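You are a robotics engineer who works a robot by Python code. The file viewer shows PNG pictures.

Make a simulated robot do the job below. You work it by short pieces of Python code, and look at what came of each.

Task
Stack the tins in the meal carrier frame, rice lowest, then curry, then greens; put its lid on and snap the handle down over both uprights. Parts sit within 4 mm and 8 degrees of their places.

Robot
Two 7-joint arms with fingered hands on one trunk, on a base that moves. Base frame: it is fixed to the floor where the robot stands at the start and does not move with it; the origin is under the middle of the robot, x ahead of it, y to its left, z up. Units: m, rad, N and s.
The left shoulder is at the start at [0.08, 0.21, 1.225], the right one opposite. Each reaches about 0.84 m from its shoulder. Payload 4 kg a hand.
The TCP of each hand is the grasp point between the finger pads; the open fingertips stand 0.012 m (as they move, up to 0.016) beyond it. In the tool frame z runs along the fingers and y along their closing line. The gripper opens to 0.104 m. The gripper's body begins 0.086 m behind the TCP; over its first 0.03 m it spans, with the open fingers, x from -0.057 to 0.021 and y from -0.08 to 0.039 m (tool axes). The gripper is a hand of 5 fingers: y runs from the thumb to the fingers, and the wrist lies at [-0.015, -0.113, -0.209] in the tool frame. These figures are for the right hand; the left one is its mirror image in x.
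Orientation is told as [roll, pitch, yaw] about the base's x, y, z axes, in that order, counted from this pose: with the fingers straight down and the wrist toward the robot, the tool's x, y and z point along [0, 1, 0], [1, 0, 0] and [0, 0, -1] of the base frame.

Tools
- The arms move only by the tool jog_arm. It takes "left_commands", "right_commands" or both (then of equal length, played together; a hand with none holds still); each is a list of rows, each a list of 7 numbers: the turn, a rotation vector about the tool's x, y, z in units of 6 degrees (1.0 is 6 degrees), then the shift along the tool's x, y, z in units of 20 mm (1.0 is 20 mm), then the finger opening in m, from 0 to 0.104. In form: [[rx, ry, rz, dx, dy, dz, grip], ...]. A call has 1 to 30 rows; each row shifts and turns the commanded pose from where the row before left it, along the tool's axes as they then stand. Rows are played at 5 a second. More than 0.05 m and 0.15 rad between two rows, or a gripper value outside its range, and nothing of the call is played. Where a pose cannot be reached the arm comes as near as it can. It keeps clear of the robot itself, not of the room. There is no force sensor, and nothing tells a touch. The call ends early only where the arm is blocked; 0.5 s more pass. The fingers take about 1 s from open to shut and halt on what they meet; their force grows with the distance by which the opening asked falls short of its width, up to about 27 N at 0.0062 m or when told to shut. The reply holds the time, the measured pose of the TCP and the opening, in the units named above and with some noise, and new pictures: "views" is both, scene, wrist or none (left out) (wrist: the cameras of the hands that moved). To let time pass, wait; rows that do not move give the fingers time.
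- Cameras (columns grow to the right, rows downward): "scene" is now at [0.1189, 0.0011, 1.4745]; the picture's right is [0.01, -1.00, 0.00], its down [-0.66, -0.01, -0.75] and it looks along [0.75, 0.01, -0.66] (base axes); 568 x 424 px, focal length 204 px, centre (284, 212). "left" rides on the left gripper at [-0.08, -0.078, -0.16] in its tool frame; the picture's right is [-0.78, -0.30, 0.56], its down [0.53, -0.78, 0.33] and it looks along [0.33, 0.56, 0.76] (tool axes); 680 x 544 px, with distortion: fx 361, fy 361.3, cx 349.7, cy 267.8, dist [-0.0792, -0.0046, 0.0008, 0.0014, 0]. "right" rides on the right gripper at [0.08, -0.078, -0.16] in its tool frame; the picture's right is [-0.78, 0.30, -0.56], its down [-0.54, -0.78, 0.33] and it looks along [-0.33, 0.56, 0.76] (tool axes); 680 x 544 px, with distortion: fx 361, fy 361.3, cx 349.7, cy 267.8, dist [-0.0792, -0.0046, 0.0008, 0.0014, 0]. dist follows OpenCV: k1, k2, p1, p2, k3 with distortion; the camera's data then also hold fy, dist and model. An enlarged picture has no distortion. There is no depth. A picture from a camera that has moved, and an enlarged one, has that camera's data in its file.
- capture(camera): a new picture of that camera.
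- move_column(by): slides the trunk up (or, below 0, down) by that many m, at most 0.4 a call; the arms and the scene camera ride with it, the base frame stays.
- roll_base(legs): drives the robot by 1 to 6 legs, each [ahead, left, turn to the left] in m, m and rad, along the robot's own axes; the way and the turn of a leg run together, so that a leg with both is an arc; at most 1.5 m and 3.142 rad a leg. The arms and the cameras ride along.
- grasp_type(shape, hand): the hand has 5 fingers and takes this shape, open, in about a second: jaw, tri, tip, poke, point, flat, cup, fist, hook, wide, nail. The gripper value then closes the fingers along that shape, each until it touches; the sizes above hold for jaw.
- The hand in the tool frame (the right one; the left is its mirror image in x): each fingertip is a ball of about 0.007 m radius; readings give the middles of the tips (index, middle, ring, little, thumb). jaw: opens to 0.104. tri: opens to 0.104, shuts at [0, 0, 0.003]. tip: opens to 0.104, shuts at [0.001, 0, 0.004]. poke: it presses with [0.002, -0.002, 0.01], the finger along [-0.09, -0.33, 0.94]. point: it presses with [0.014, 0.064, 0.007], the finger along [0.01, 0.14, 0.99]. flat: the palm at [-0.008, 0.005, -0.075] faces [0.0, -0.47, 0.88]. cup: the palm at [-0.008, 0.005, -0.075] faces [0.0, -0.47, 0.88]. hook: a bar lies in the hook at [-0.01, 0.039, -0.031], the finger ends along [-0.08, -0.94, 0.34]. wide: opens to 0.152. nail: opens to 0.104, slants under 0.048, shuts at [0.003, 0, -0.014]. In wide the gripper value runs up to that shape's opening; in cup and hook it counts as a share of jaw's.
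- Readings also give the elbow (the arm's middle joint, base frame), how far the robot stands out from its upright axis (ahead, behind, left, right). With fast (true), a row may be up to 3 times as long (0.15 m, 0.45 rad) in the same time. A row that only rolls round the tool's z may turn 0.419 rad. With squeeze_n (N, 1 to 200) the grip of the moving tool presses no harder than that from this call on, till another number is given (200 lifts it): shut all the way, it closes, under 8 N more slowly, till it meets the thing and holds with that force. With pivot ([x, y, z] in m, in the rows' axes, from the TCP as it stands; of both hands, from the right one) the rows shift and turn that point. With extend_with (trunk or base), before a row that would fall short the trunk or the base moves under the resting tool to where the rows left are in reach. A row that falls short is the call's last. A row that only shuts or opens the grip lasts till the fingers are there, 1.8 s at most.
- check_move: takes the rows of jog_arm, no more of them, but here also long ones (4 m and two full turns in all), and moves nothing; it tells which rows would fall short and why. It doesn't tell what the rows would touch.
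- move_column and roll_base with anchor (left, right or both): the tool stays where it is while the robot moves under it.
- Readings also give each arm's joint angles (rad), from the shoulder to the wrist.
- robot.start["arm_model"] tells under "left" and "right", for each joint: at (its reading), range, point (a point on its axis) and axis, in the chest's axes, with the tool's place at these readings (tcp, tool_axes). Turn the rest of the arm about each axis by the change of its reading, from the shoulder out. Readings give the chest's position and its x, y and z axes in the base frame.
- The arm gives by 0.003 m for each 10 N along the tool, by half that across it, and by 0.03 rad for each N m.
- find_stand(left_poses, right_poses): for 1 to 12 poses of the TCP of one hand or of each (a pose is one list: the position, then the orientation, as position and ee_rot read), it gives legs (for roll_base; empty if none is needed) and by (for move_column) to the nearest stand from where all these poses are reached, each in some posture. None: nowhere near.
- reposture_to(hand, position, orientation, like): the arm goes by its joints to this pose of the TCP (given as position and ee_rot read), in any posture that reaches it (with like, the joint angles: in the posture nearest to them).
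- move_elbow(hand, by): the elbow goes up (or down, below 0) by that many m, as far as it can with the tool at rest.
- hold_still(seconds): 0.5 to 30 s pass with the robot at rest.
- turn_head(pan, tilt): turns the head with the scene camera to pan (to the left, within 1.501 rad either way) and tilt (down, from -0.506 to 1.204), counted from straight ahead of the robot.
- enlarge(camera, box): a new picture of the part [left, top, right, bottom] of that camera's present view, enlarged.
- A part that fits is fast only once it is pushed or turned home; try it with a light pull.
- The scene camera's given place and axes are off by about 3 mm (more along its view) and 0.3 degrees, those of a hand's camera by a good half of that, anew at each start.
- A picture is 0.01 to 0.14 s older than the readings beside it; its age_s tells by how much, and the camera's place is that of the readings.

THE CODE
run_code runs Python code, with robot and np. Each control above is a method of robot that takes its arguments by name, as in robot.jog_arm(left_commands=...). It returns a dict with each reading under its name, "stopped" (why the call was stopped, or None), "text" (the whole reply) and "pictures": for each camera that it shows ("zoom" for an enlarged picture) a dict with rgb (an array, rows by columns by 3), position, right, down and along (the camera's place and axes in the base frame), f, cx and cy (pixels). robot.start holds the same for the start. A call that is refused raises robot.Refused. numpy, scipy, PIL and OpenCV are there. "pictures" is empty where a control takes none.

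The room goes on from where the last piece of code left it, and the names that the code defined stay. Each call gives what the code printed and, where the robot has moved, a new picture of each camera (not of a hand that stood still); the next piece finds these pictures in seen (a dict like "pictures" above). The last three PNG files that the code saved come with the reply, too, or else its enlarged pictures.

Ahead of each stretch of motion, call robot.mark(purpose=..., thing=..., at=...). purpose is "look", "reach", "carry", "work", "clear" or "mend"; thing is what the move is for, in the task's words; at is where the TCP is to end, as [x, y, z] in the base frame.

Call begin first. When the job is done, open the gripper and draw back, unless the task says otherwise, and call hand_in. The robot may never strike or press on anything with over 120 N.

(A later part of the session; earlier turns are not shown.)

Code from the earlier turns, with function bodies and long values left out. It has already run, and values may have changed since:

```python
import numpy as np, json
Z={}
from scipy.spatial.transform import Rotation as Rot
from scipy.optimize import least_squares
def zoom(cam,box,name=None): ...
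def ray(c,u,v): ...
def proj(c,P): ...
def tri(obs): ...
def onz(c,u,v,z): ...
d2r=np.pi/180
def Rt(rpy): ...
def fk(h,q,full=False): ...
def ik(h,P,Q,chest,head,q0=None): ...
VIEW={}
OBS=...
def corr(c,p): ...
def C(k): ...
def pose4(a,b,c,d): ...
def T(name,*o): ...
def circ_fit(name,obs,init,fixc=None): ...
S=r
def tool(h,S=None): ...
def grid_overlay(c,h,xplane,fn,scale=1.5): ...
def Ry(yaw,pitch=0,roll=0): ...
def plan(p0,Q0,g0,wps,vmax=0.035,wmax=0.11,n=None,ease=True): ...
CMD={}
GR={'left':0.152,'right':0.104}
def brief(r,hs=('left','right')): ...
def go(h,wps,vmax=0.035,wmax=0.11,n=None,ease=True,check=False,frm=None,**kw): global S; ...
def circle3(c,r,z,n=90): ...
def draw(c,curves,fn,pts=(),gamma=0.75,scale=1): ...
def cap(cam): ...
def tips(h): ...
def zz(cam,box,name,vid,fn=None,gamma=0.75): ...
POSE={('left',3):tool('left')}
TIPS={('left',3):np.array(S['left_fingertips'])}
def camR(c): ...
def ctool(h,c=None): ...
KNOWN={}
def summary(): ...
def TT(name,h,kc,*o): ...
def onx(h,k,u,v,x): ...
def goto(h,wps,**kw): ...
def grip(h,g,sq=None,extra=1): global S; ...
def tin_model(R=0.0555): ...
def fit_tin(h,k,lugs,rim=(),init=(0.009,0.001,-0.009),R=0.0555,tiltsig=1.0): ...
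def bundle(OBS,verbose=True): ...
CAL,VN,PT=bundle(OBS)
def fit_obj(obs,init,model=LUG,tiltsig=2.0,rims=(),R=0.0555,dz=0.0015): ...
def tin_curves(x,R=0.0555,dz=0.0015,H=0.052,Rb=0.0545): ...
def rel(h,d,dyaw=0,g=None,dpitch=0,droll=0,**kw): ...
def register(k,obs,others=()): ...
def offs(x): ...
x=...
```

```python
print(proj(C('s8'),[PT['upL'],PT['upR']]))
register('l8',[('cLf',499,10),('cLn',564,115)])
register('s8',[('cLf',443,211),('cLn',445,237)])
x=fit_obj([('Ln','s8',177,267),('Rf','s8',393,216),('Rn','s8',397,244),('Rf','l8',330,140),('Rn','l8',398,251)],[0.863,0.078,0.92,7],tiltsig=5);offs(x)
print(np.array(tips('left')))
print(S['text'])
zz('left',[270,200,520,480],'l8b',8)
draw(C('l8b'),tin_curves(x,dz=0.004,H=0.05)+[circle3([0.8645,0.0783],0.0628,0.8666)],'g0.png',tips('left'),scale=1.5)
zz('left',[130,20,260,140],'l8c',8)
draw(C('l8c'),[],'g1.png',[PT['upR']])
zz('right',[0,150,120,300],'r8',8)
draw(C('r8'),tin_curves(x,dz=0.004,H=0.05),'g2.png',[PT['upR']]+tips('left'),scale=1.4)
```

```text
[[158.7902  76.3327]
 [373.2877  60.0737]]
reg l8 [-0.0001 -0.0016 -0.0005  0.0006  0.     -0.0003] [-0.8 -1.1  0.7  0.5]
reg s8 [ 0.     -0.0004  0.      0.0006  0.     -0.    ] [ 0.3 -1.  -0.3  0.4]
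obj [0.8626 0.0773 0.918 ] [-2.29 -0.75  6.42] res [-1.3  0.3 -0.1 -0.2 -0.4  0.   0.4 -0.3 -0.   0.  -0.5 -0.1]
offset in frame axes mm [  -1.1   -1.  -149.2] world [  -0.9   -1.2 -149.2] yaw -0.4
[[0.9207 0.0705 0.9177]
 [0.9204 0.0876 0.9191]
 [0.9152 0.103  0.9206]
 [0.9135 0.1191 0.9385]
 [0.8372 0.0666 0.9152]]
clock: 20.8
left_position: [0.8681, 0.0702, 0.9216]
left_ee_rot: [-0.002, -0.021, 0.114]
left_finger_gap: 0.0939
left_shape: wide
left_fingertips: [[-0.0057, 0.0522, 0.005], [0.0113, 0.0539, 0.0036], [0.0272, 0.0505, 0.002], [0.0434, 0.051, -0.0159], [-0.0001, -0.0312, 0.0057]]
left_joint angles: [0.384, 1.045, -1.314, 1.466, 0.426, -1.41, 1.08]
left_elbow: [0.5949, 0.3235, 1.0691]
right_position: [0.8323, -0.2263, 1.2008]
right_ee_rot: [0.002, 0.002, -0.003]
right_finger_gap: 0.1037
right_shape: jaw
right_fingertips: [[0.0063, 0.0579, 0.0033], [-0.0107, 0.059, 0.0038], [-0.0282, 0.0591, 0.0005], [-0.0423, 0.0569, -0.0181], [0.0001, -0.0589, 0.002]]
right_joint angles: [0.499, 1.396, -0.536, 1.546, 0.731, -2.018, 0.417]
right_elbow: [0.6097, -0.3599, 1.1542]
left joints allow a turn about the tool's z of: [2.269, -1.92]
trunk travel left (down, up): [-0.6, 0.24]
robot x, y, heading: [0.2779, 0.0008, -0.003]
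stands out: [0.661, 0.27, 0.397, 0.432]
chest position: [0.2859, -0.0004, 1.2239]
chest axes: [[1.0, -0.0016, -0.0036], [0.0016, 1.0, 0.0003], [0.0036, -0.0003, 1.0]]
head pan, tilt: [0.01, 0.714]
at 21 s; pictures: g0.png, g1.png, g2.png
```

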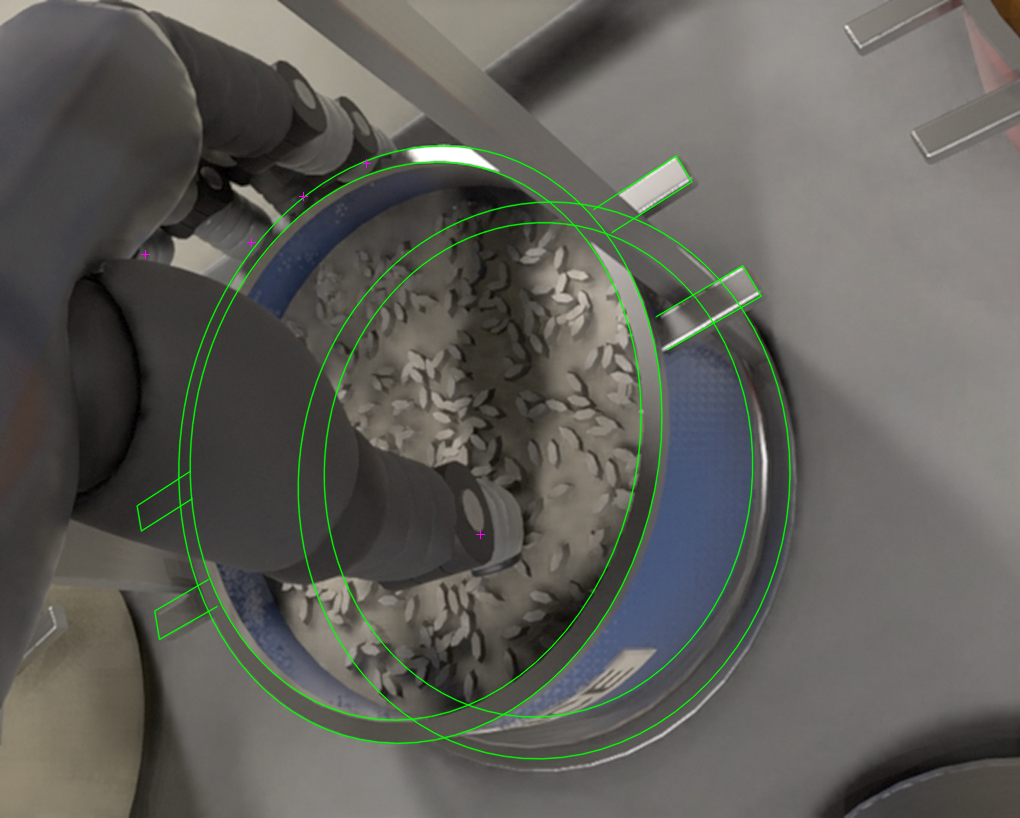

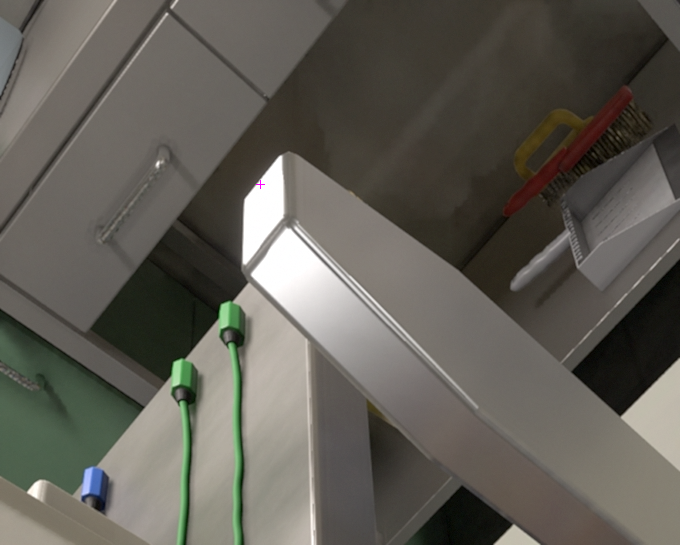

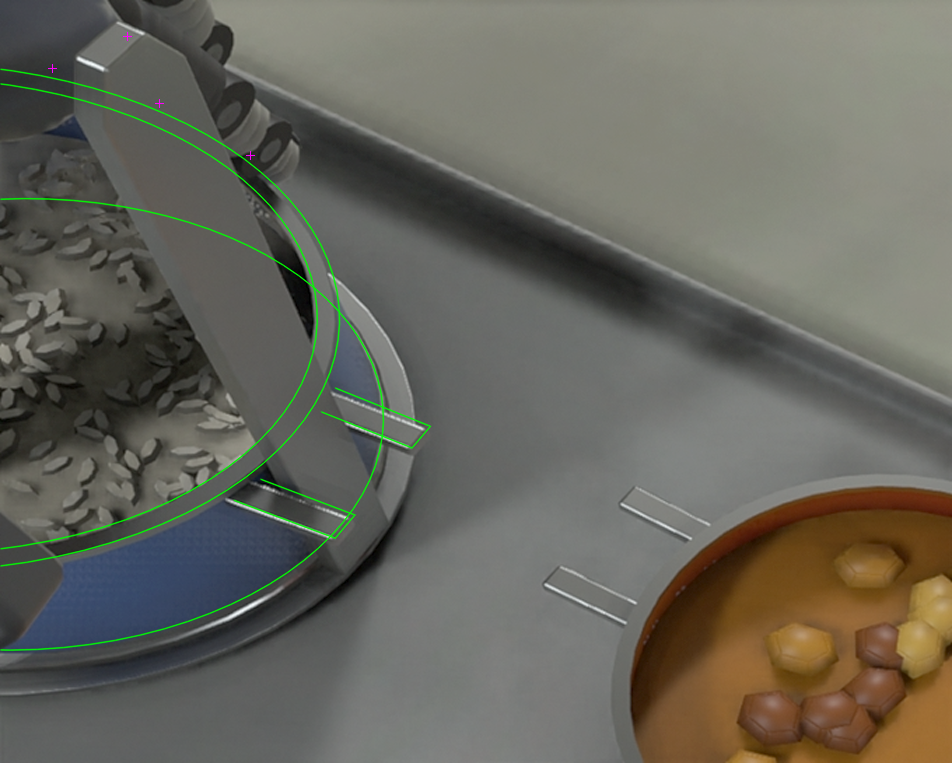

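```python
robot.mark(purpose='clear',thing='rice tin',at=[0.866,0.07,0.985])
p0,Q0=CMD['left']
def rows_from(h,poses):
    p,Q=CMD[h];rows=[]
    for pn,Qn,g in poses:
        pn=np.array(pn,float)
        rows.append([float(v) for v in np.r_[Rot.from_matrix(Q.T@Qn).as_rotvec()/(6*d2r),Q.T@(pn-p)/0.02,g]]);p,Q=pn,Qn
    return rows
def play(h,poses,**kw):
    global S
    S=robot.jog_arm(**{h+'_commands':rows_from(h,poses)},views='none',**kw)
    CMD[h]=(np.array(poses[-1][0],float),poses[-1][1]);GR[h]=poses[-1][2];brief(S,(h,))
    p,Q=tool(h);print('   err mm',((p-CMD[h][0])*1000).round(1),'deg',np.degrees(Rot.from_matrix(Q@CMD[h][1].T).as_rotvec()).round(2))
    if S['stopped']: print(S['text'])
play('left',[(p0+[0.005,0,0.022],Q0,0.092),(p0+[0.005,0,0.047],Q0,0.092),(p0+[0.003,0,0.067],Q0,0.125)])
zz('left',[300,250,560,500],'l9',9,'g0.png')
zz('scene',[215,200,310,280],'s9',9,'g1.png')
zz('right',[0,150,120,300],'r9',9,'g2.png')
```

```text
t 21.9 stopped None
left [0.8671, 0.0689, 0.9847] rpy deg [ 0.11 -0.29  6.53] gap 0.12 q [0.354, 1.162, -1.22, 1.503, 0.539, -1.546, 1.042] elbow [0.6113, 0.3229, 1.0978]
   tips [[-0.0064, 0.0669, -0.0014], [0.0115, 0.069, -0.0021], [0.0271, 0.0691, -0.0057], [0.0424, 0.0629, -0.0247], [-0.0005, -0.0689, -0.0034]]
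   err mm [ 0.7 -0.4 -0.3] deg [ 0.15 -0.27  0.13]
at 22 s; pictures: scene, left, g0.png, g1.png, g2.png
```

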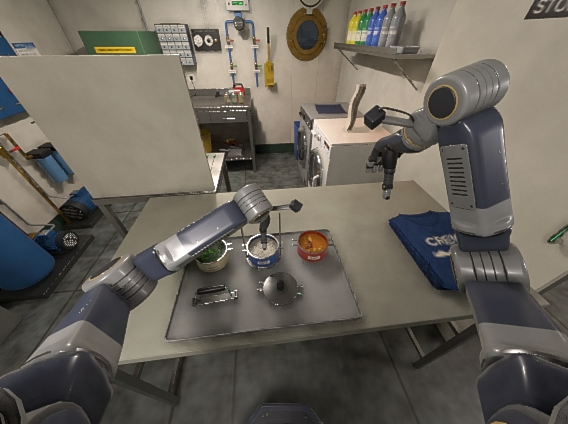

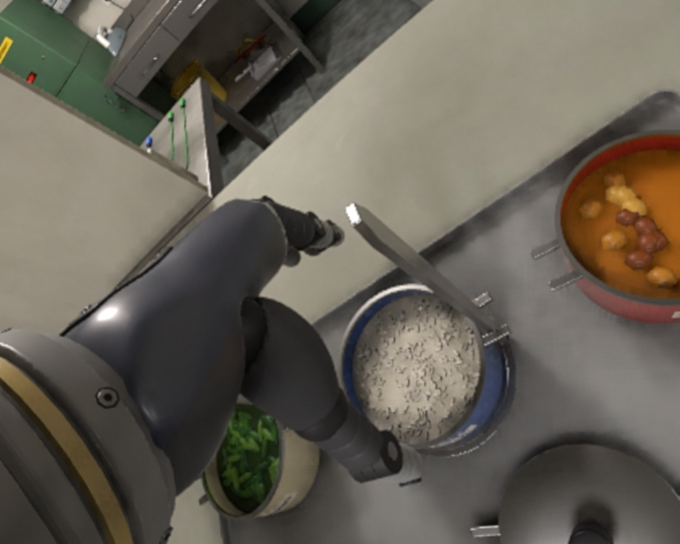

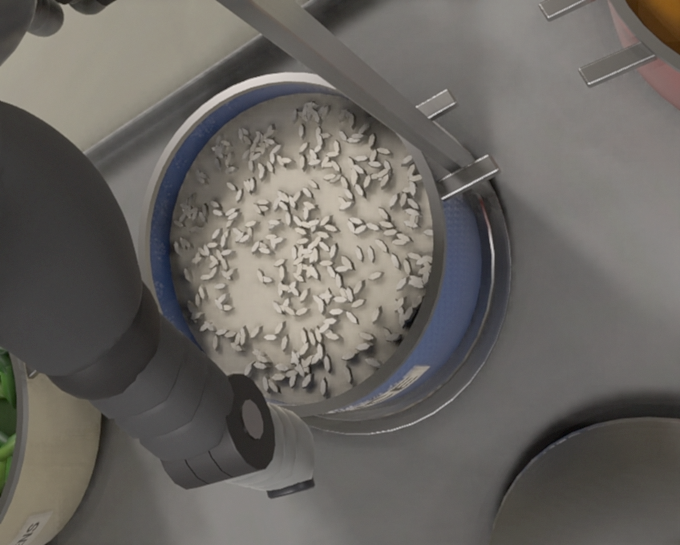

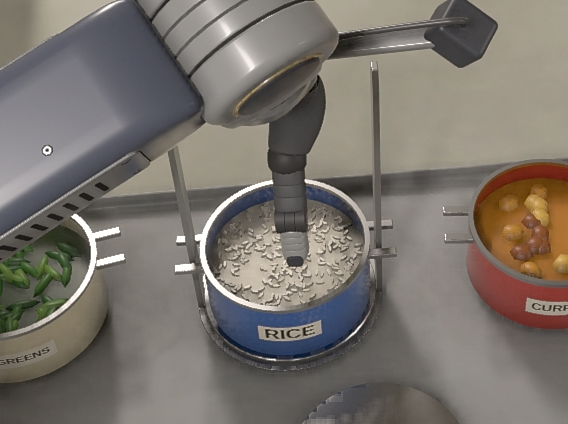

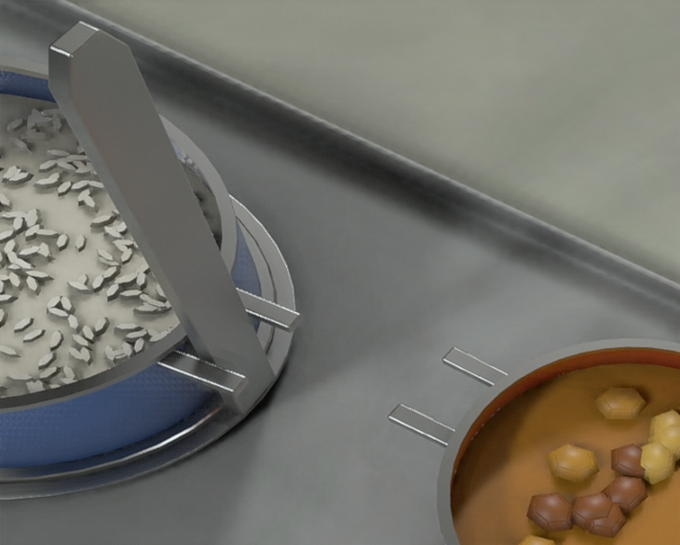

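```python
register('l9',[('cLf',543,10),('cLn',584,75)])
register('s9',[('cLf',443,210),('cLn',445,237),('gRf',119,231),('gRn',123,258)])
register('r9',[('cLf',449,353),('cLn',394,411)])
x=fit_obj([('Lf','s9',177,240),('Ln','s9',175,268),('Rf','s9',391,223),('Rn','s9',395,251),('Rf','l9',450,96),('Rn','l9',492,163),('Rf','r9',295,319),('Rn','r9',240,384)],[0.863,0.078,0.92,7],tiltsig=5);offs(x)
zz('left',[310,180,410,260],'l9c',9,'g0.png')
xrice=x
```

```text
reg l9 [-0.0005 -0.0011  0.0003  0.0005 -0.0003 -0.0002] [ 0.6 -0.5 -0.8 -0.1]
reg s9 [ 0.0001 -0.0003  0.0003  0.0005  0.0003  0.0003] [-0.2  0.2 -0.8  0.6  0.1 -0.5  1.1 -0.7]
reg r9 [ 0.0004 -0.0005  0.0004  0.0004  0.0005  0.0003] [-0.5  0.4  0.7 -0.7]
obj [0.8634 0.0788 0.9127] [-1.08 -2.54  5.42] res [-0.8 -0.6 -1.1  1.1 -0.2 -0.1 -1.3  0.8  1.  -2.1 -0.6 -2.2 -0.7  1.9 -0.9  0.6 -0.2 -0.5]
offset in frame axes mm [  -0.1    0.4 -154.5] world [  -0.2    0.3 -154.5] yaw -1.4
at 22 s; pictures: g0.png
```

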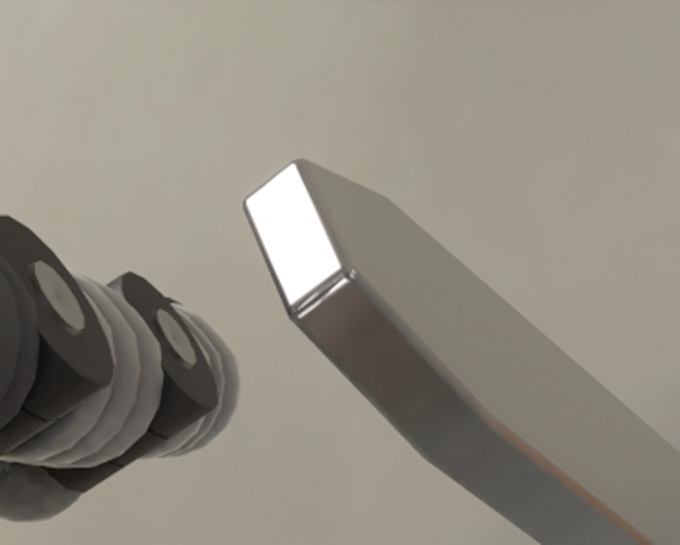

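```python
p0,Q0=CMD['left']
wps=[(p0+[-0.003,0,0.085],Q0,0.13),(p0+[-0.012,0.05,0.125],Ry(9),0.133),([0.825,0.345,1.08],Ry(19),0.135)]
ps=go('left',wps,check=True)
for p,Q in ps: print(p)
```

```text
13 rows every row is in reach
left fingertips at the last pose, as now bent (base frame): [[0.891, 0.361, 1.08], [0.887, 0.378, 1.081], [0.882, 0.393, 1.085], [0.872, 0.405, 1.103], [0.76, 0.323, 1.083]]
[0.8663 0.0693 0.9991]
[0.8657 0.0693 1.027 ]
[0.8642 0.0693 1.0589]
[0.8614 0.077  1.0863]
[0.856  0.1092 1.1081]
[0.8513 0.139  1.11  ]
[0.8468 0.1691 1.1095]
[0.8424 0.2004 1.1081]
[0.838  0.2332 1.1052]
[0.8337 0.2675 1.1001]
[0.8295 0.3034 1.0924]
[0.8264 0.3315 1.0844]
[0.825 0.345 1.08 ]
at 22 s; pictures: scene
```

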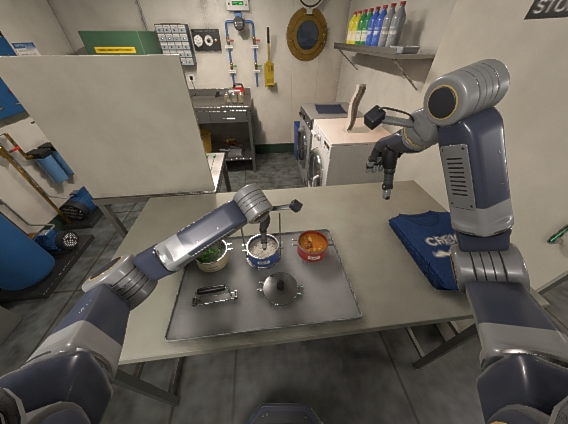

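```python
robot.mark(purpose='clear',thing='rice tin',at=[0.825,0.345,1.08])
go('left',wps)
robot.mark(purpose='reach',thing='curry tin',at=[0.886,-0.091,0.903])
S=robot.grasp_type(shape='wide',hand='right');GR['right']=0.152;brief(S,('right',))
zz('scene',[215,205,310,276],'s10',10,'g0.png')
zz('right',[0,150,120,280],'r10',10,'g1.png')
```

```text
t 25.5 stopped None
left [0.8264, 0.3441, 1.0787] rpy deg [-0.06  0.06 19.02] gap 0.135 q [0.976, 1.222, -0.953, 1.679, 0.763, -1.689, 0.639] elbow [0.5039, 0.4505, 1.1108]
   tips [[-0.0062, 0.0733, -0.0071], [0.0118, 0.0738, -0.0066], [0.0275, 0.0756, -0.0098], [0.0426, 0.0706, -0.0286], [-0.0002, -0.075, -0.0069]]
   err mm [ 1.4 -0.9 -1.3] deg [-0.07  0.04  0.02]
t 26.4 stopped None
right [0.8329, -0.2251, 1.201] rpy deg [ 0.06  0.11 -0.17] gap 0.149 q [0.497, 1.396, -0.536, 1.543, 0.731, -2.018, 0.417] elbow [0.612, -0.359, 1.1562]
   tips [[0.0056, 0.0818, -0.0142], [-0.0113, 0.0811, -0.0115], [-0.0277, 0.0811, -0.0149], [-0.0438, 0.0731, -0.0329], [-0.0016, -0.0831, -0.0128]]
at 26 s; pictures: scene, right, left, g0.png, g1.png
```

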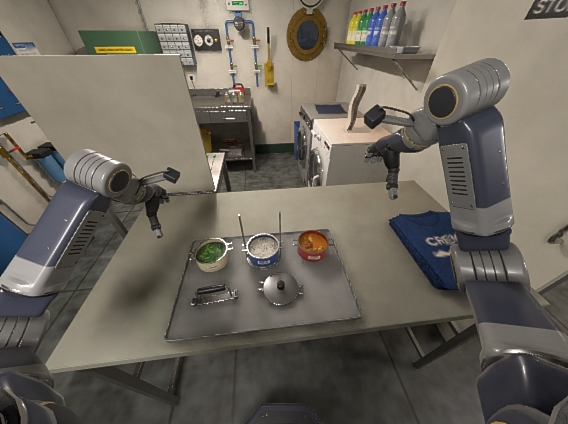

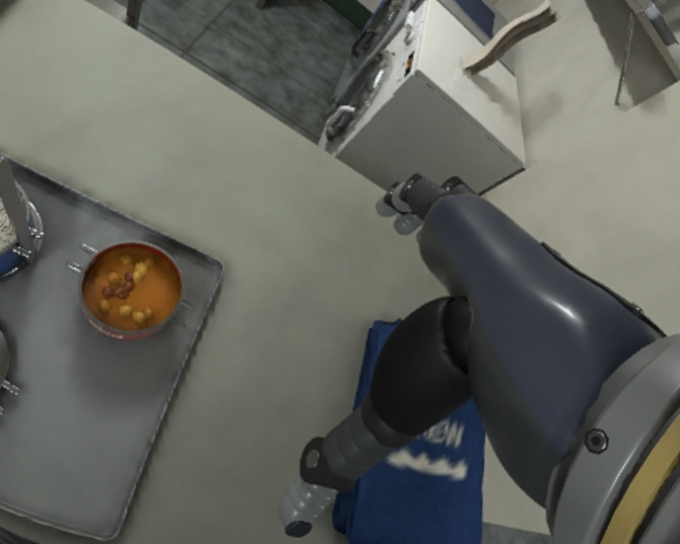

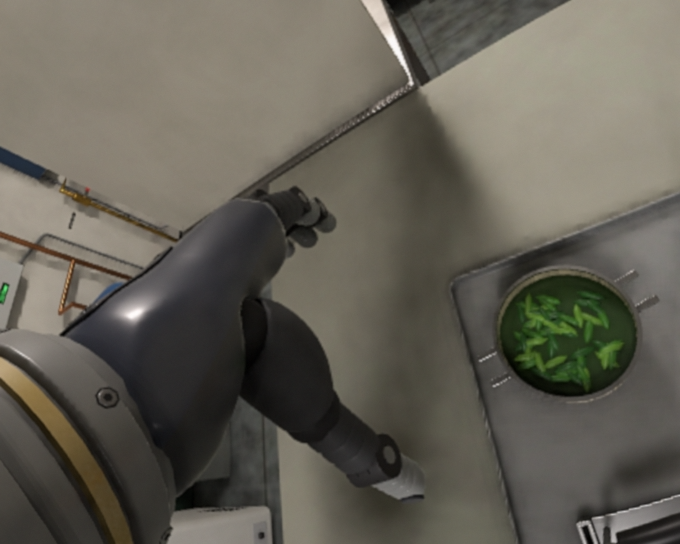

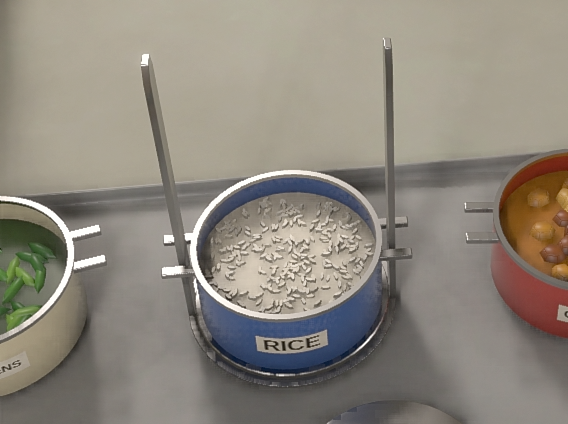

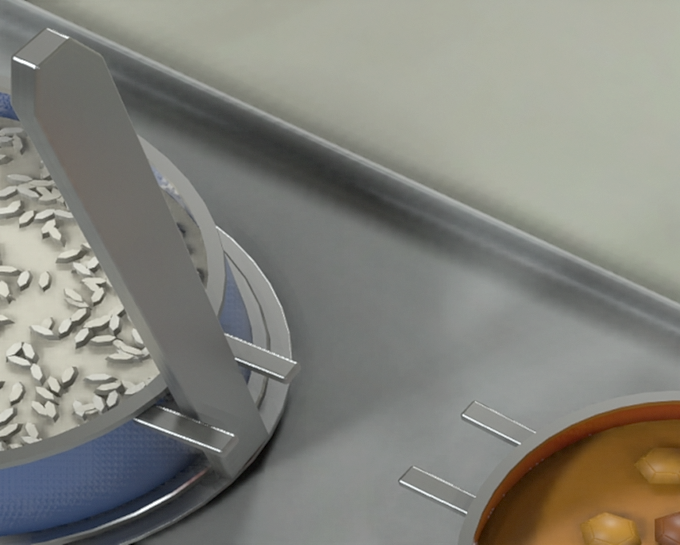

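```python
zz('left',[465,255,675,410],'l10',10,'g0.png')
OBS['upL0']=OBS.pop('upL');OBS['upR0']=OBS.pop('upR')
OBS['upR0'].append(('l7',296,198))
OBS['upL']=[('s10',145,60)]
OBS['upR']=[('s10',387,43),('s9',374,64),('r10',41,48),('r9',75,38),('l9c',296,236)]
OBS['cLf']+=[('s10',464,206),('r10',468,409),('s9',443,210),('r9',449,353),('l9',543,10),('l7',593,224)]
OBS['cLn']+=[('s10',466,237),('r10',406,474),('s9',445,237),('r9',394,411),('l9',584,75),('l7',637,297)]
OBS['gRf']+=[('s10',100,229),('s9',119,231)];OBS['gRn']+=[('s10',105,259),('s9',123,258)]
OBS['R_Rf']=[('s10',407,219),('s9',391,222),('l9',450,96),('r9',295,319),('r10',291,368)]
OBS['R_Rn']=[('s10',411,251),('s9',395,250),('l9',492,163),('r9',240,384),('r10',228,442)]
upL=OBS.pop('upL')
CAL,VN,PT=bundle(OBS)
for n in ['upL0','upR0','upR','R_Rf','R_Rn','cLf','cLn']: print(n,PT[n])
PT['upL']=onz(C('s10'),145,60,PT['upL0'][2]);print(PT['upL'],onz(C('s10'),387,43,PT['upR0'][2]))
summary()
print([onz(C('s10'),u,v,PT['R_Rf'][2]) for u,v in [(164,238),(162,271)]])
```

```text
scene [-0.0002  0.0005  0.0022  0.002   0.0008 -0.0007]
left [-0.0021  0.0011 -0.0044 -0.0005 -0.0009  0.0017]
right [-0.001   0.0011 -0.0007 -0.0025  0.0004  0.    ]
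('left', 0) [ 0.0001 -0.0002 -0.0004  0.0002 -0.0003  0.0006]
('left', 1) [-0.      0.0004  0.0003 -0.0005 -0.0002 -0.0001]
('left', 3) [-0.0004  0.0003 -0.0001 -0.0002 -0.0001 -0.    ]
('left', 6) [-0.      0.0002 -0.0003 -0.0002  0.0003  0.    ]
('left', 7) [ 0.0014  0.0003 -0.0004  0.0002  0.0006 -0.0004]
('left', 9) [-0.0006 -0.0011  0.0005  0.0003 -0.0003  0.0001]
('right', 0) [ 0.0002  0.0004 -0.0006 -0.0003  0.0005 -0.0005]
('right', 1) [-0.0005  0.0001  0.0004 -0.0002 -0.0007  0.0005]
('right', 9) [ 0.0001 -0.      0.0002  0.0004  0.0004  0.0001]
('right', 10) [ 0.0001 -0.0002 -0.0002 -0.     -0.0002 -0.0001]
('scene', 0) [ 0.0001  0.0001  0.0001 -0.0001  0.     -0.0005]
('scene', 1) [-0.     -0.0001 -0.0002  0.     -0.0001  0.0003]
('scene', 6) [-0.      0.0003 -0.0001 -0.0003 -0.     -0.0001]
('scene', 9) [ 0.     -0.      0.0003  0.0002  0.0002  0.0002]
('scene', 10) [-0.     -0.0002 -0.      0.0002 -0.      0.0001]
  res cRf s_c [-3.3 -0.5]
  res gRf r_frame [-1.   2.4]
  res gRn r_frame [-0.6  2.5]
  res f3m l3_c [ 0.5 -4.3]
  res f3r l3_c [-6.2  3.2]
upL0 [0.8556 0.1386 1.0673]
upR0 [0.8702 0.0183 1.068 ]
upR [0.8669 0.0177 1.0678]
R_Rf [0.8813 0.0087 0.916 ]
R_Rn [0.8571 0.0058 0.9161]
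cLf [ 0.8957 -0.0267  0.9119]
cLn [ 0.8717 -0.0271  0.9119]
[0.853  0.1379 1.0673] [0.8664 0.0178 1.068 ]
curry [ 0.8849 -0.0986  0.9121] 0.96 0.1434
rice [ 0.721  -0.1415  0.913 ] -74.89 0.1433
greens [0.8417 0.255  0.9113] 19.3 0.1431
lid [0.7313 0.0137 0.8727] -4.83 0.1431
frame [0.8599 0.0778 1.0676] 6.56 0.121
handle [0.6962 0.2098 0.8778] 11.45 0.1211
[array([0.8655, 0.1505, 0.916 ]), array([0.8413, 0.1477, 0.916 ])]
at 26 s; pictures: g0.png
```

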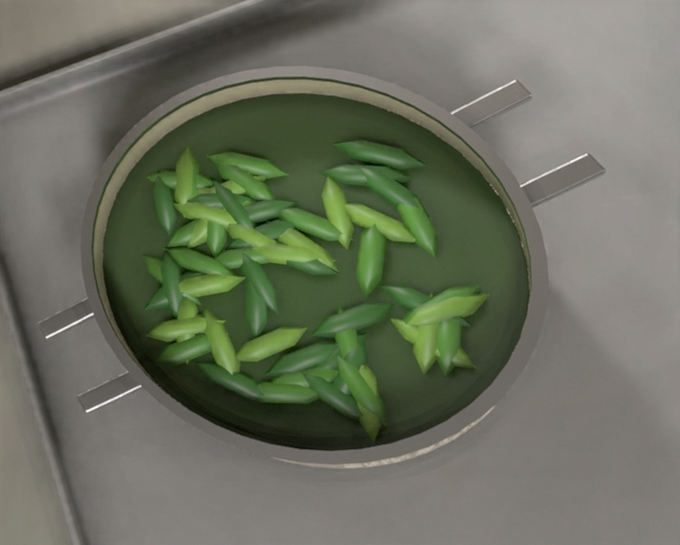

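```python
rows,_=plan(np.array([0.8629,0.0699,1.072]),Ry(6.4),0.092,[(np.array([0.8634,0.0693,0.918]),Ry(6.4),0.092)],0.017)
for r_ in rows: print(np.round(r_[:6],3),repr(r_[6]))
CUR,CY=pose4('cLf','cLn','cRf','cRn')[:2]
Qc=Ry(CY)
gC=np.r_[CUR[:2],0.9055]-Qc@[-0.007,0.001,0]
print(gC)
p,Q=tool('right');CMD['right']=(np.array([0.8327,-0.2257,1.201]),Rt([0.0015,0.0022,-0.003]))
wps=[(gC+[-0.012,-0.03,0.15],Qc,0.14),(gC+[0,0,0.04],Qc,0.133)]
ps=go('right',wps,check=True)
for p,Q in ps: print(p)
```

```text
[ 0.     0.     0.    -0.001  0.001  0.264] 0.092
[ 0.     0.     0.    -0.002  0.002  0.566] 0.092
[ 0.     0.     0.    -0.003  0.002  0.755] 0.092
[ 0.     0.     0.    -0.003  0.002  0.755] 0.092
[ 0.     0.     0.    -0.003  0.002  0.755] 0.092
[ 0.     0.     0.    -0.003  0.002  0.755] 0.092
[ 0.     0.     0.    -0.003  0.002  0.755] 0.092
[ 0.     0.     0.    -0.003  0.002  0.755] 0.092
[ 0.     0.     0.    -0.003  0.002  0.755] 0.092
[ 0.     0.     0.    -0.003  0.002  0.755] 0.092
[ 0.     0.     0.    -0.002  0.002  0.566] 0.092
[ 0.     0.     0.    -0.001  0.001  0.264] 0.092
[ 0.8838 -0.0916  0.9055]
11 rows every row is in reach
right fingertips at the last pose, as now bent (base frame): [[0.964, -0.084, 0.96], [0.963, -0.101, 0.958], [0.964, -0.118, 0.961], [0.956, -0.135, 0.979], [0.799, -0.094, 0.959]]
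[ 0.8358 -0.2172  1.1931]
[ 0.8423 -0.1999  1.1755]
[ 0.8502 -0.1785  1.151 ]
[ 0.8574 -0.1593  1.1254]
[ 0.8637 -0.1426  1.0987]
[ 0.8692 -0.1283  1.0712]
[ 0.8737 -0.1167  1.0428]
[ 0.8777 -0.1066  1.0128]
[ 0.881  -0.0983  0.9814]
[ 0.883  -0.0934  0.957 ]
[ 0.8838 -0.0916  0.9455]
at 26 s; pictures: scene
```

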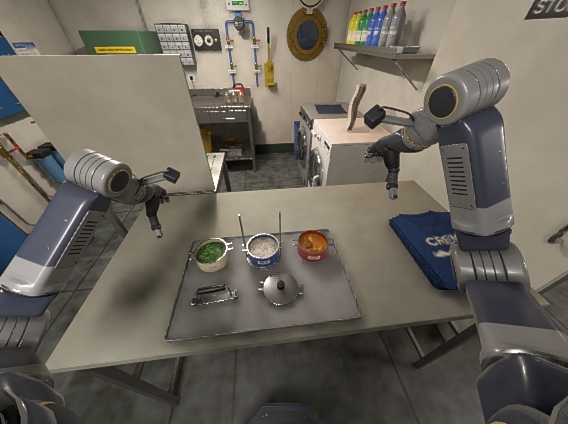

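```python
robot.mark(purpose='reach',thing='curry tin',at=[float(v) for v in gC])
go('right',wps)
zz('right',[150,235,290,347],'r11_a',11,'g0.png')
zz('right',[325,170,440,262],'r11_c',11,'g1.png')
zz('right',[0,60,260,300],'r11_b',11,'g2.png')
POSE[('right',11)]=tool('right');TIPS[('right',11)]=np.array(S['right_fingertips'])
```

```text
t 29.9 stopped None
right [0.8796, -0.0937, 0.9478] rpy deg [-0.17 -0.11  0.8 ] gap 0.1332 q [0.405, 0.988, -1.108, 1.463, 0.452, -1.412, 0.75] elbow [0.5819, -0.3228, 1.0522]
   tips [[0.0063, 0.0724, -0.0072], [-0.0114, 0.0741, -0.0052], [-0.0268, 0.0739, -0.009], [-0.0432, 0.0687, -0.0276], [-0.0005, -0.0736, -0.0068]]
   err mm [-4.2 -2.1  2.3] deg [-0.17 -0.12 -0.16]
at 30 s; pictures: scene, right, g0.png, g1.png, g2.png
```

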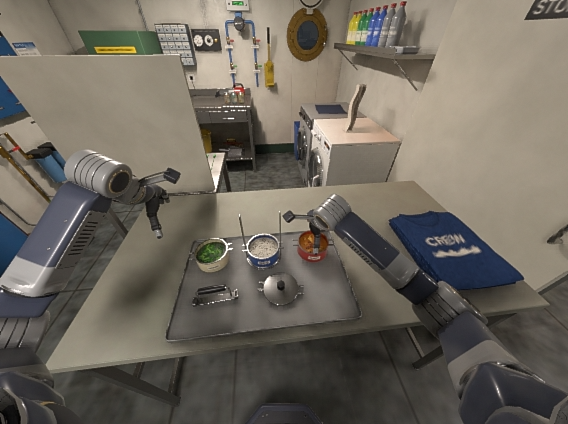

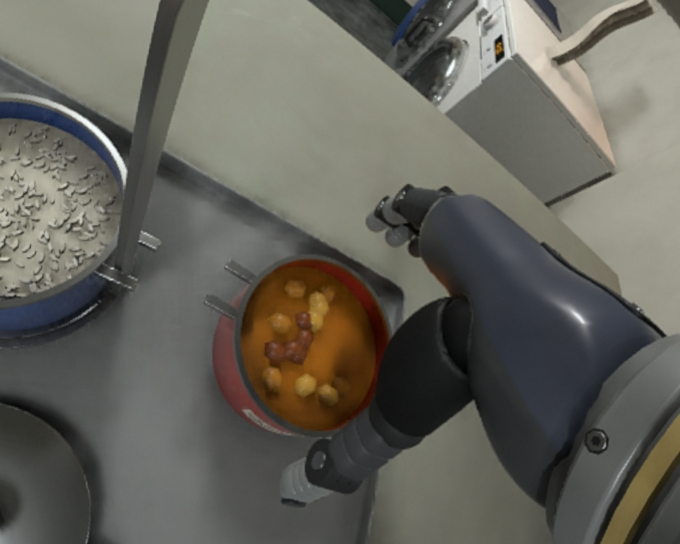

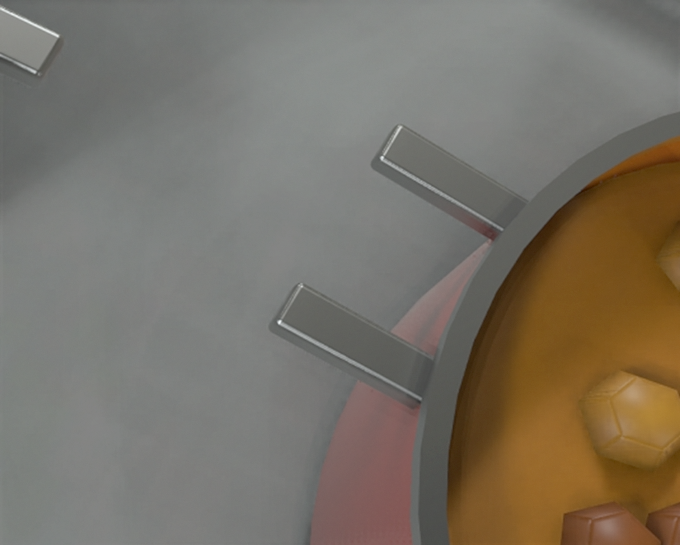

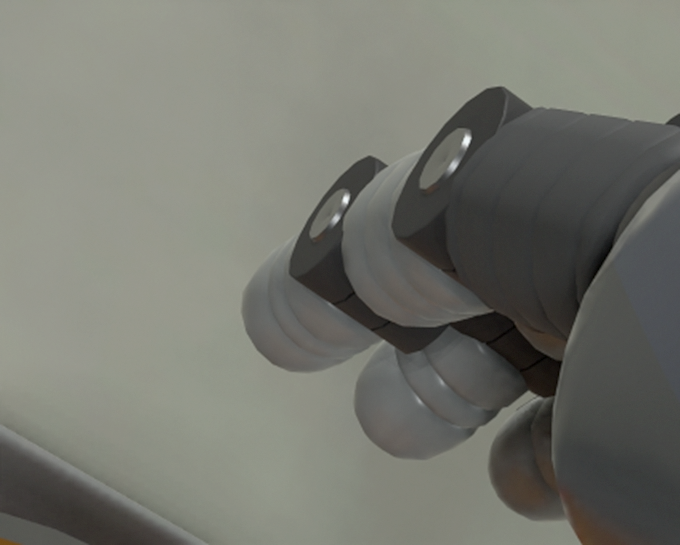

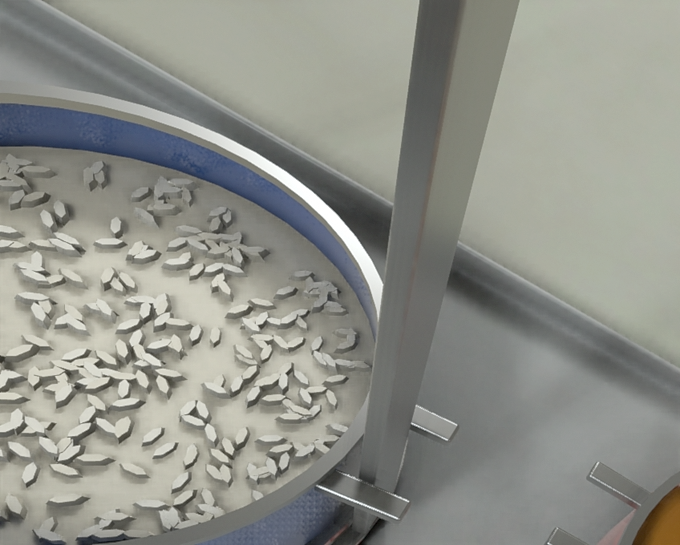

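```python
OBS['cLf'].append(('r11_a',390,142));OBS['cLn'].append(('r11_a',290,303))
OBS['R_Rf'].append(('r11_a',49,55));OBS['R_Rf'].append(('r11_b',452,432));OBS['R_Rn'].append(('r11_b',404,510))
p1,Q1=ctool('right',Z['r11_c']);p2,Q2=POSE[('right',11)];print(p1,p2)
for nm,uv,t in [('f11i',(302,312),[0.006,0.0729,-0.0066]),('f11m',(414,401),[-0.0112,0.0738,-0.0055]),('f11r',(546,463),[-0.0275,0.0737,-0.009])]:
    KNOWN[nm]=(p1+Q1@np.array(t),'r11_c',uv)
def rebundle(verbose=False):
    global CAL,VN,PT
    CAL,VN2,PT2=bundle(OBS,verbose);VN.update(VN2);PT.update(PT2)
    if 'upL' not in OBS: PT['upL']=onz(C('s10'),145,60,PT['upL0'][2])
    for c in CAL: print(c,CAL[c])
rebundle(True);summary()
CUR,CY=pose4('cLf','cLn','cRf','cRn')[:2]
def btool(h,k):
    "hand pose from the registered camera view"
    c=corr(Z[k],VN[VIEW[k]]);return ctool(h,c)
p,Q=btool('right','r11_a');print(p,Q.T@(CUR-p))
```

```text
[ 0.8812 -0.0936  0.9479] [ 0.8796 -0.0937  0.9478]
scene [-0.0001  0.0004  0.0018  0.0022  0.001  -0.0006]
left [-0.0021  0.0009 -0.0047 -0.0004 -0.0008  0.0018]
right [-0.0005  0.0014 -0.0011 -0.0025  0.0004  0.0004]
('left', 0) [ 0.     -0.0002 -0.0004  0.0002 -0.0003  0.0006]
('left', 1) [-0.      0.0004  0.0003 -0.0005 -0.0002 -0.0001]
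('left', 3) [-0.0005  0.0001 -0.     -0.     -0.0002  0.    ]
('left', 6) [-0.      0.0002 -0.0003 -0.0002  0.0003  0.    ]
('left', 7) [ 0.0014  0.0003 -0.0004  0.0002  0.0007 -0.0004]
('left', 9) [-0.0005 -0.0011  0.0005  0.0003 -0.0003  0.0001]
('right', 0) [ 0.0001  0.0003 -0.0006 -0.0003  0.0005 -0.0006]
('right', 1) [-0.0006  0.      0.0005 -0.0002 -0.0007  0.0005]
('right', 9) [ 0.0001 -0.      0.0002  0.0004  0.0004 -0.    ]
('right', 10) [ 0.     -0.0002 -0.0002 -0.     -0.0002 -0.0001]
('right', 11) [-0.0002 -0.      0.     -0.0001 -0.0001  0.0002]
('scene', 0) [ 0.0001  0.0001  0.0001 -0.0001  0.     -0.0005]
('scene', 1) [-0.     -0.0001 -0.0002  0.0001 -0.0001  0.0002]
('scene', 6) [-0.      0.0003 -0.0001 -0.0003 -0.     -0.0001]
('scene', 9) [0.     0.     0.0003 0.0002 0.0002 0.0002]
('scene', 10) [-0.     -0.0002 -0.      0.0002 -0.      0.0001]
  res cRf s_c [-3.3 -0.5]
  res gRf r_frame [-1.1  2.6]
  res gRn r_frame [-0.6  2.7]
  res f3m l3_c [ 0.8 -2.5]
  res f3r l3_c [-5.7  4.8]
  res f11i r11_c [ 4.1 -1.2]
  res f11m r11_c [ 4.8 -2. ]
  res f11r r11_c [-0.1  6.2]
scene [-0.0001  0.0004  0.0018  0.0022  0.001  -0.0006]
left [-0.0021  0.0009 -0.0047 -0.0004 -0.0008  0.0018]
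right [-0.0005  0.0014 -0.0011 -0.0025  0.0004  0.0004]
curry [ 0.8848 -0.0989  0.9124] 0.95 0.1435
rice [ 0.7209 -0.1418  0.9133] -74.9 0.1433
greens [0.8416 0.2547 0.9118] 19.29 0.143
lid [0.7312 0.0135 0.8731] -4.83 0.1432
frame [0.8598 0.0776 1.0679] 6.63 0.121
handle [0.6961 0.2095 0.8782] 11.44 0.1211
[ 0.8812 -0.0934  0.9477] [-0.0055  0.0034  0.0353]
at 30 s; pictures: none, as the robot has not moved
```

```python
pa=(p+POSE[('right',11)][0])/2
tgt=np.r_[CUR[:2],CUR[2]-0.0065]-Qc@[-0.0065,0.0003,0]
d=tgt-pa;print(d)
robot.mark(purpose='reach',thing='curry tin',at=[float(v) for v in tgt])
rel('right',d,dyaw=0.1,g=0.129,vmax=0.018)
S=robot.jog_arm(right_commands=[[0,0,0,0,0,0,0.088]]*5,views='none',squeeze_n=22);GR['right']=0.088;brief(S,('right',))
zz('right',[140,190,420,500],'r12',12,'g0.png')
zz('scene',[270,195,365,275],'s12',12,'g1.png')
```

```text
[ 0.004   0.0011 -0.0418]
t 31.4 stopped None
right [0.8851, -0.0919, 0.9051] rpy deg [-0.17 -0.11  0.8 ] gap 0.1305 q [0.4, 0.918, -1.138, 1.391, 0.393, -1.309, 0.747] elbow [0.5702, -0.3152, 1.035]
   tips [[0.0059, 0.0709, -0.0051], [-0.0114, 0.0705, -0.004], [-0.0271, 0.0721, -0.0083], [-0.0427, 0.0681, -0.0265], [-0.0005, -0.0702, -0.005]]
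   err mm [-2.7 -1.4  1.4] deg [-0.17 -0.12 -0.26]
t 33.3 stopped None
right [0.8861, -0.0915, 0.9069] rpy deg [-0.11 -0.46  1.03] gap 0.1064 q [0.401, 0.918, -1.136, 1.398, 0.391, -1.307, 0.749] elbow [0.5676, -0.318, 1.039]
   tips [[0.0063, 0.0586, 0.0027], [-0.0107, 0.0571, 0.0039], [-0.0272, 0.0557, 0.0009], [-0.043, 0.051, -0.0163], [0.0003, -0.061, -0.0005]]
at 33 s; pictures: scene, right, g0.png, g1.png
```

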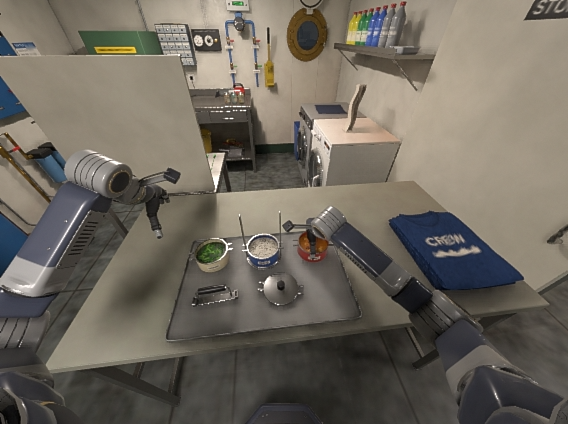

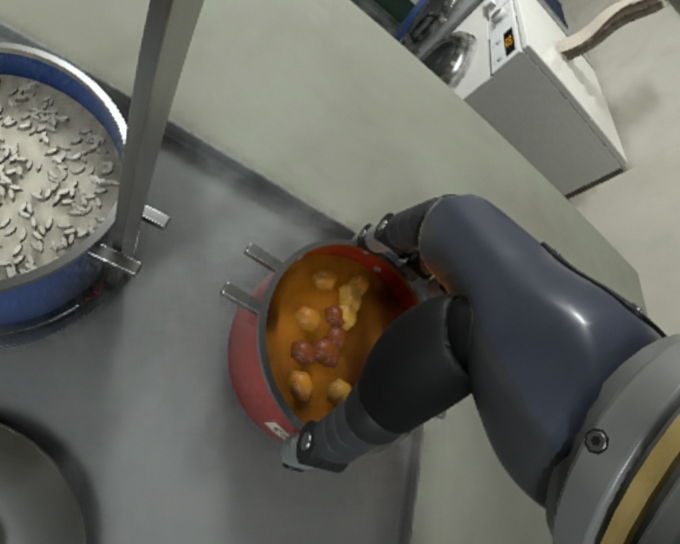

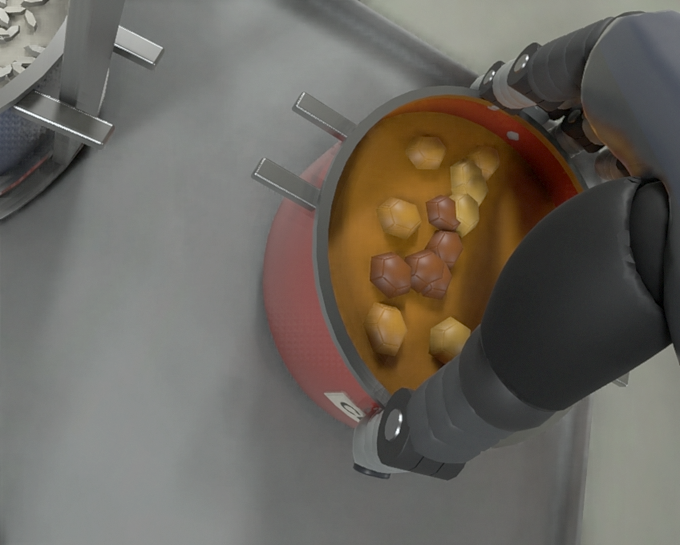

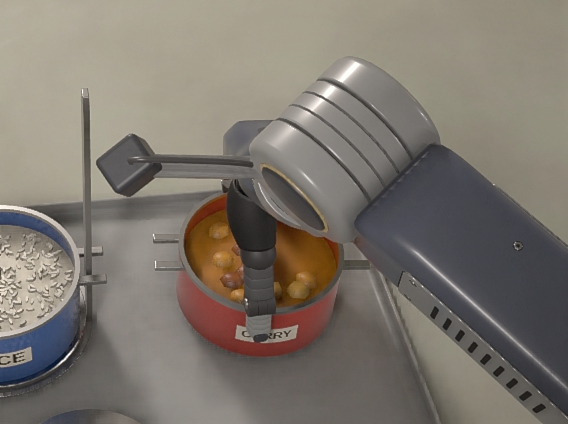

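```python
robot.mark(purpose='carry',thing='curry tin',at=[0.859,0.084,0.96])
rel('right',[0,0,0.035],vmax=0.015)
zz('right',[140,190,420,500],'r13',13,'g0.png')
zz('scene',[270,195,365,275],'s13',13,'g1.png')
```

```text
t 34.7 stopped None
right [0.8861, -0.0905, 0.9391] rpy deg [-0.11 -0.11  1.03] gap 0.0975 q [0.389, 0.988, -1.11, 1.426, 0.449, -1.386, 0.749] elbow [0.5839, -0.3207, 1.0526]
   tips [[0.0071, 0.0594, 0.0027], [-0.0118, 0.0579, 0.0035], [-0.0265, 0.0554, 0.0001], [-0.043, 0.051, -0.0163], [-0.0002, -0.0609, 0.0009]]
   err mm [-1.7 -0.   0.4] deg [-0.11 -0.12 -0.03]
at 35 s; pictures: scene, right, g0.png, g1.png
```

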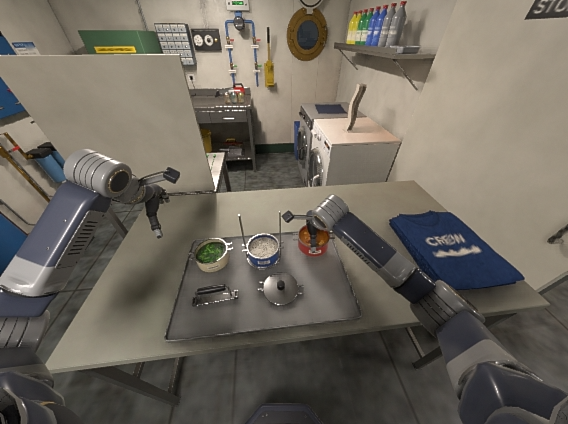

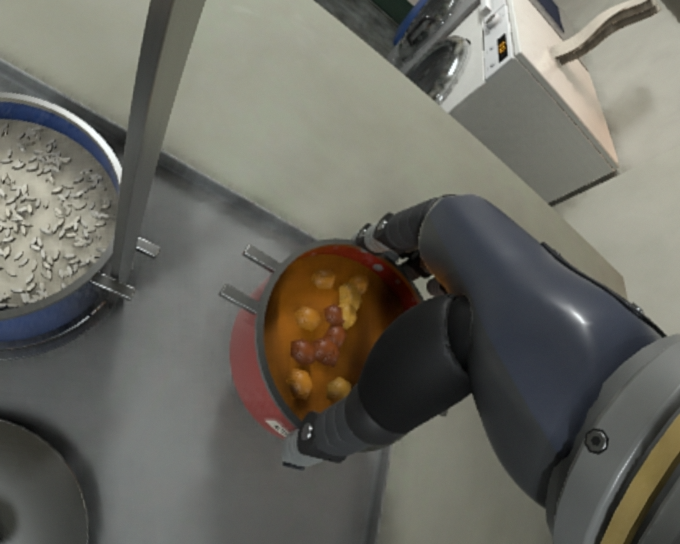

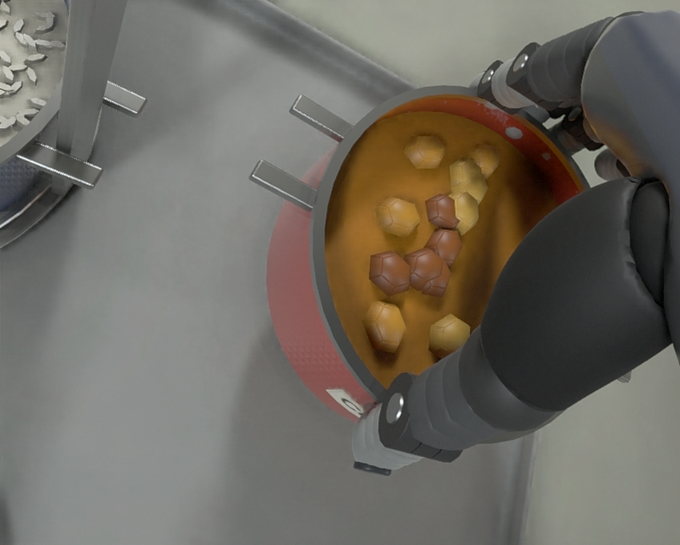

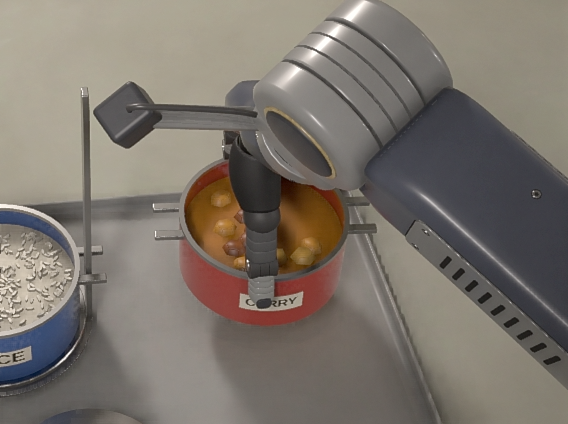

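```python
register('r13',[('R_Rf',142,105),('R_Rn',99,177)])
register('s13',[('upR',85,91),('R_Rf',103,248),('R_Rn',106,277)])
x=fit_obj([('Lf','s13',153,206),('Ln','s13',154,233),('Rn','s13',375,227),('Lf','r13',295,101),('Ln','r13',255,168)],[0.885,-0.098,0.945,1],tiltsig=3)
p,Q=btool('right','r13');tin=Q.T@(x[:3]-p);print(p,tin)
FR,FY=pose4('upL','upL','upR','upR')[:2]
pc,Qc_=CMD['right'];dy=FY-np.degrees(x[5]);Rd=Rot.from_euler('z',dy*d2r).as_matrix()
Qf=Rd@Qc_
# commanded pose that puts the lug centre over the frame
top=np.r_[FR[:2],1.131]-Rd@(x[:3]-pc);print(top,dy)
wps=[(np.r_[pc[0]-0.004,pc[1]+0.006,1.07],Qc_,0.088),(np.r_[pc[0]-0.010,pc[1]+0.045,top[2]],Rot.from_euler('z',0.3*dy*d2r).as_matrix()@Qc_,0.088),(top,Qf,0.088)]
ps=go('right',wps,vmax=0.024,check=True)
for p,Q in ps: print(p)
```

```text
reg r13 [-0.0001 -0.0002 -0.0001  0.     -0.      0.0001] [ 0.7  0.2 -0.7 -0.3]
reg s13 [-0.0003 -0.0001  0.0001  0.0002 -0.0005  0.0002] [ 0.5  0.1 -1.   0.4 -0.  -0.7]
obj [ 0.8851 -0.0969  0.9442] [-1.05  0.5   1.71] res [-0.5  0.1  0.4  0.2  0.6  0.2 -0.3 -0.4  0.2  0.1 -0.3  0.2]
[ 0.8878 -0.0908  0.9389] [-0.006  -0.0029 -0.0052]
[0.862  0.0842 1.1255] 4.924165350476431
16 rows every row is in reach
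right fingertips at the last pose, as now bent (base frame): [[0.918, 0.097, 1.123], [0.919, 0.079, 1.122], [0.918, 0.063, 1.126], [0.916, 0.047, 1.142], [0.8, 0.078, 1.125]]
[ 0.8878 -0.0905  0.9477]
[ 0.8876 -0.0903  0.9667]
[ 0.8871 -0.0897  0.991 ]
[ 0.8864 -0.0887  1.0144]
[ 0.8855 -0.0874  1.0369]
[ 0.8844 -0.0856  1.0584]
[ 0.8832 -0.0823  1.0801]
[ 0.8813 -0.0705  1.1049]
[ 0.879  -0.0537  1.1228]
[ 0.8766 -0.0367  1.1255]
[ 0.8741 -0.0178  1.1255]
[0.8714 0.0035 1.1255]
[0.8686 0.0272 1.1255]
[0.8655 0.0531 1.1255]
[0.8631 0.074  1.1255]
[0.862  0.0842 1.1255]
at 35 s; pictures: scene
```

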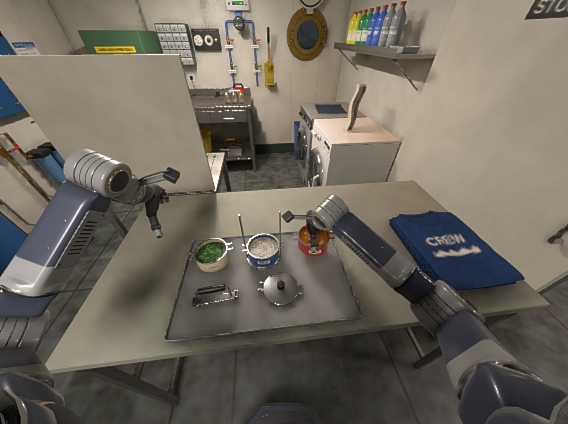

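```python
robot.mark(purpose='carry',thing='curry tin',at=[0.862,0.084,0.96])
go('right',wps,vmax=0.024)
zz('right',[140,190,420,500],'r14w',14,'g2.png')
zz('right',[160,210,320,400],'r14',14,'g0.png')
zz('scene',[215,160,310,240],'s14',14,'g1.png')
```

```text
t 38.5 stopped None
right [0.8621, 0.084, 1.1242] rpy deg [0.   0.   5.79] gap 0.0977 q [-0.133, 1.463, -0.948, 1.161, 0.625, -1.698, 0.871] elbow [0.6573, -0.1896, 1.1825]
   tips [[0.0063, 0.0593, 0.0028], [-0.0118, 0.0579, 0.0035], [-0.0277, 0.0553, 0.0005], [-0.043, 0.051, -0.0163], [-0.0002, -0.0609, 0.0009]]
   err mm [ 0.1 -0.2 -1.3] deg [ 0.  -0.  -0.2]
at 38 s; pictures: scene, right, g2.png, g0.png, g1.png
```

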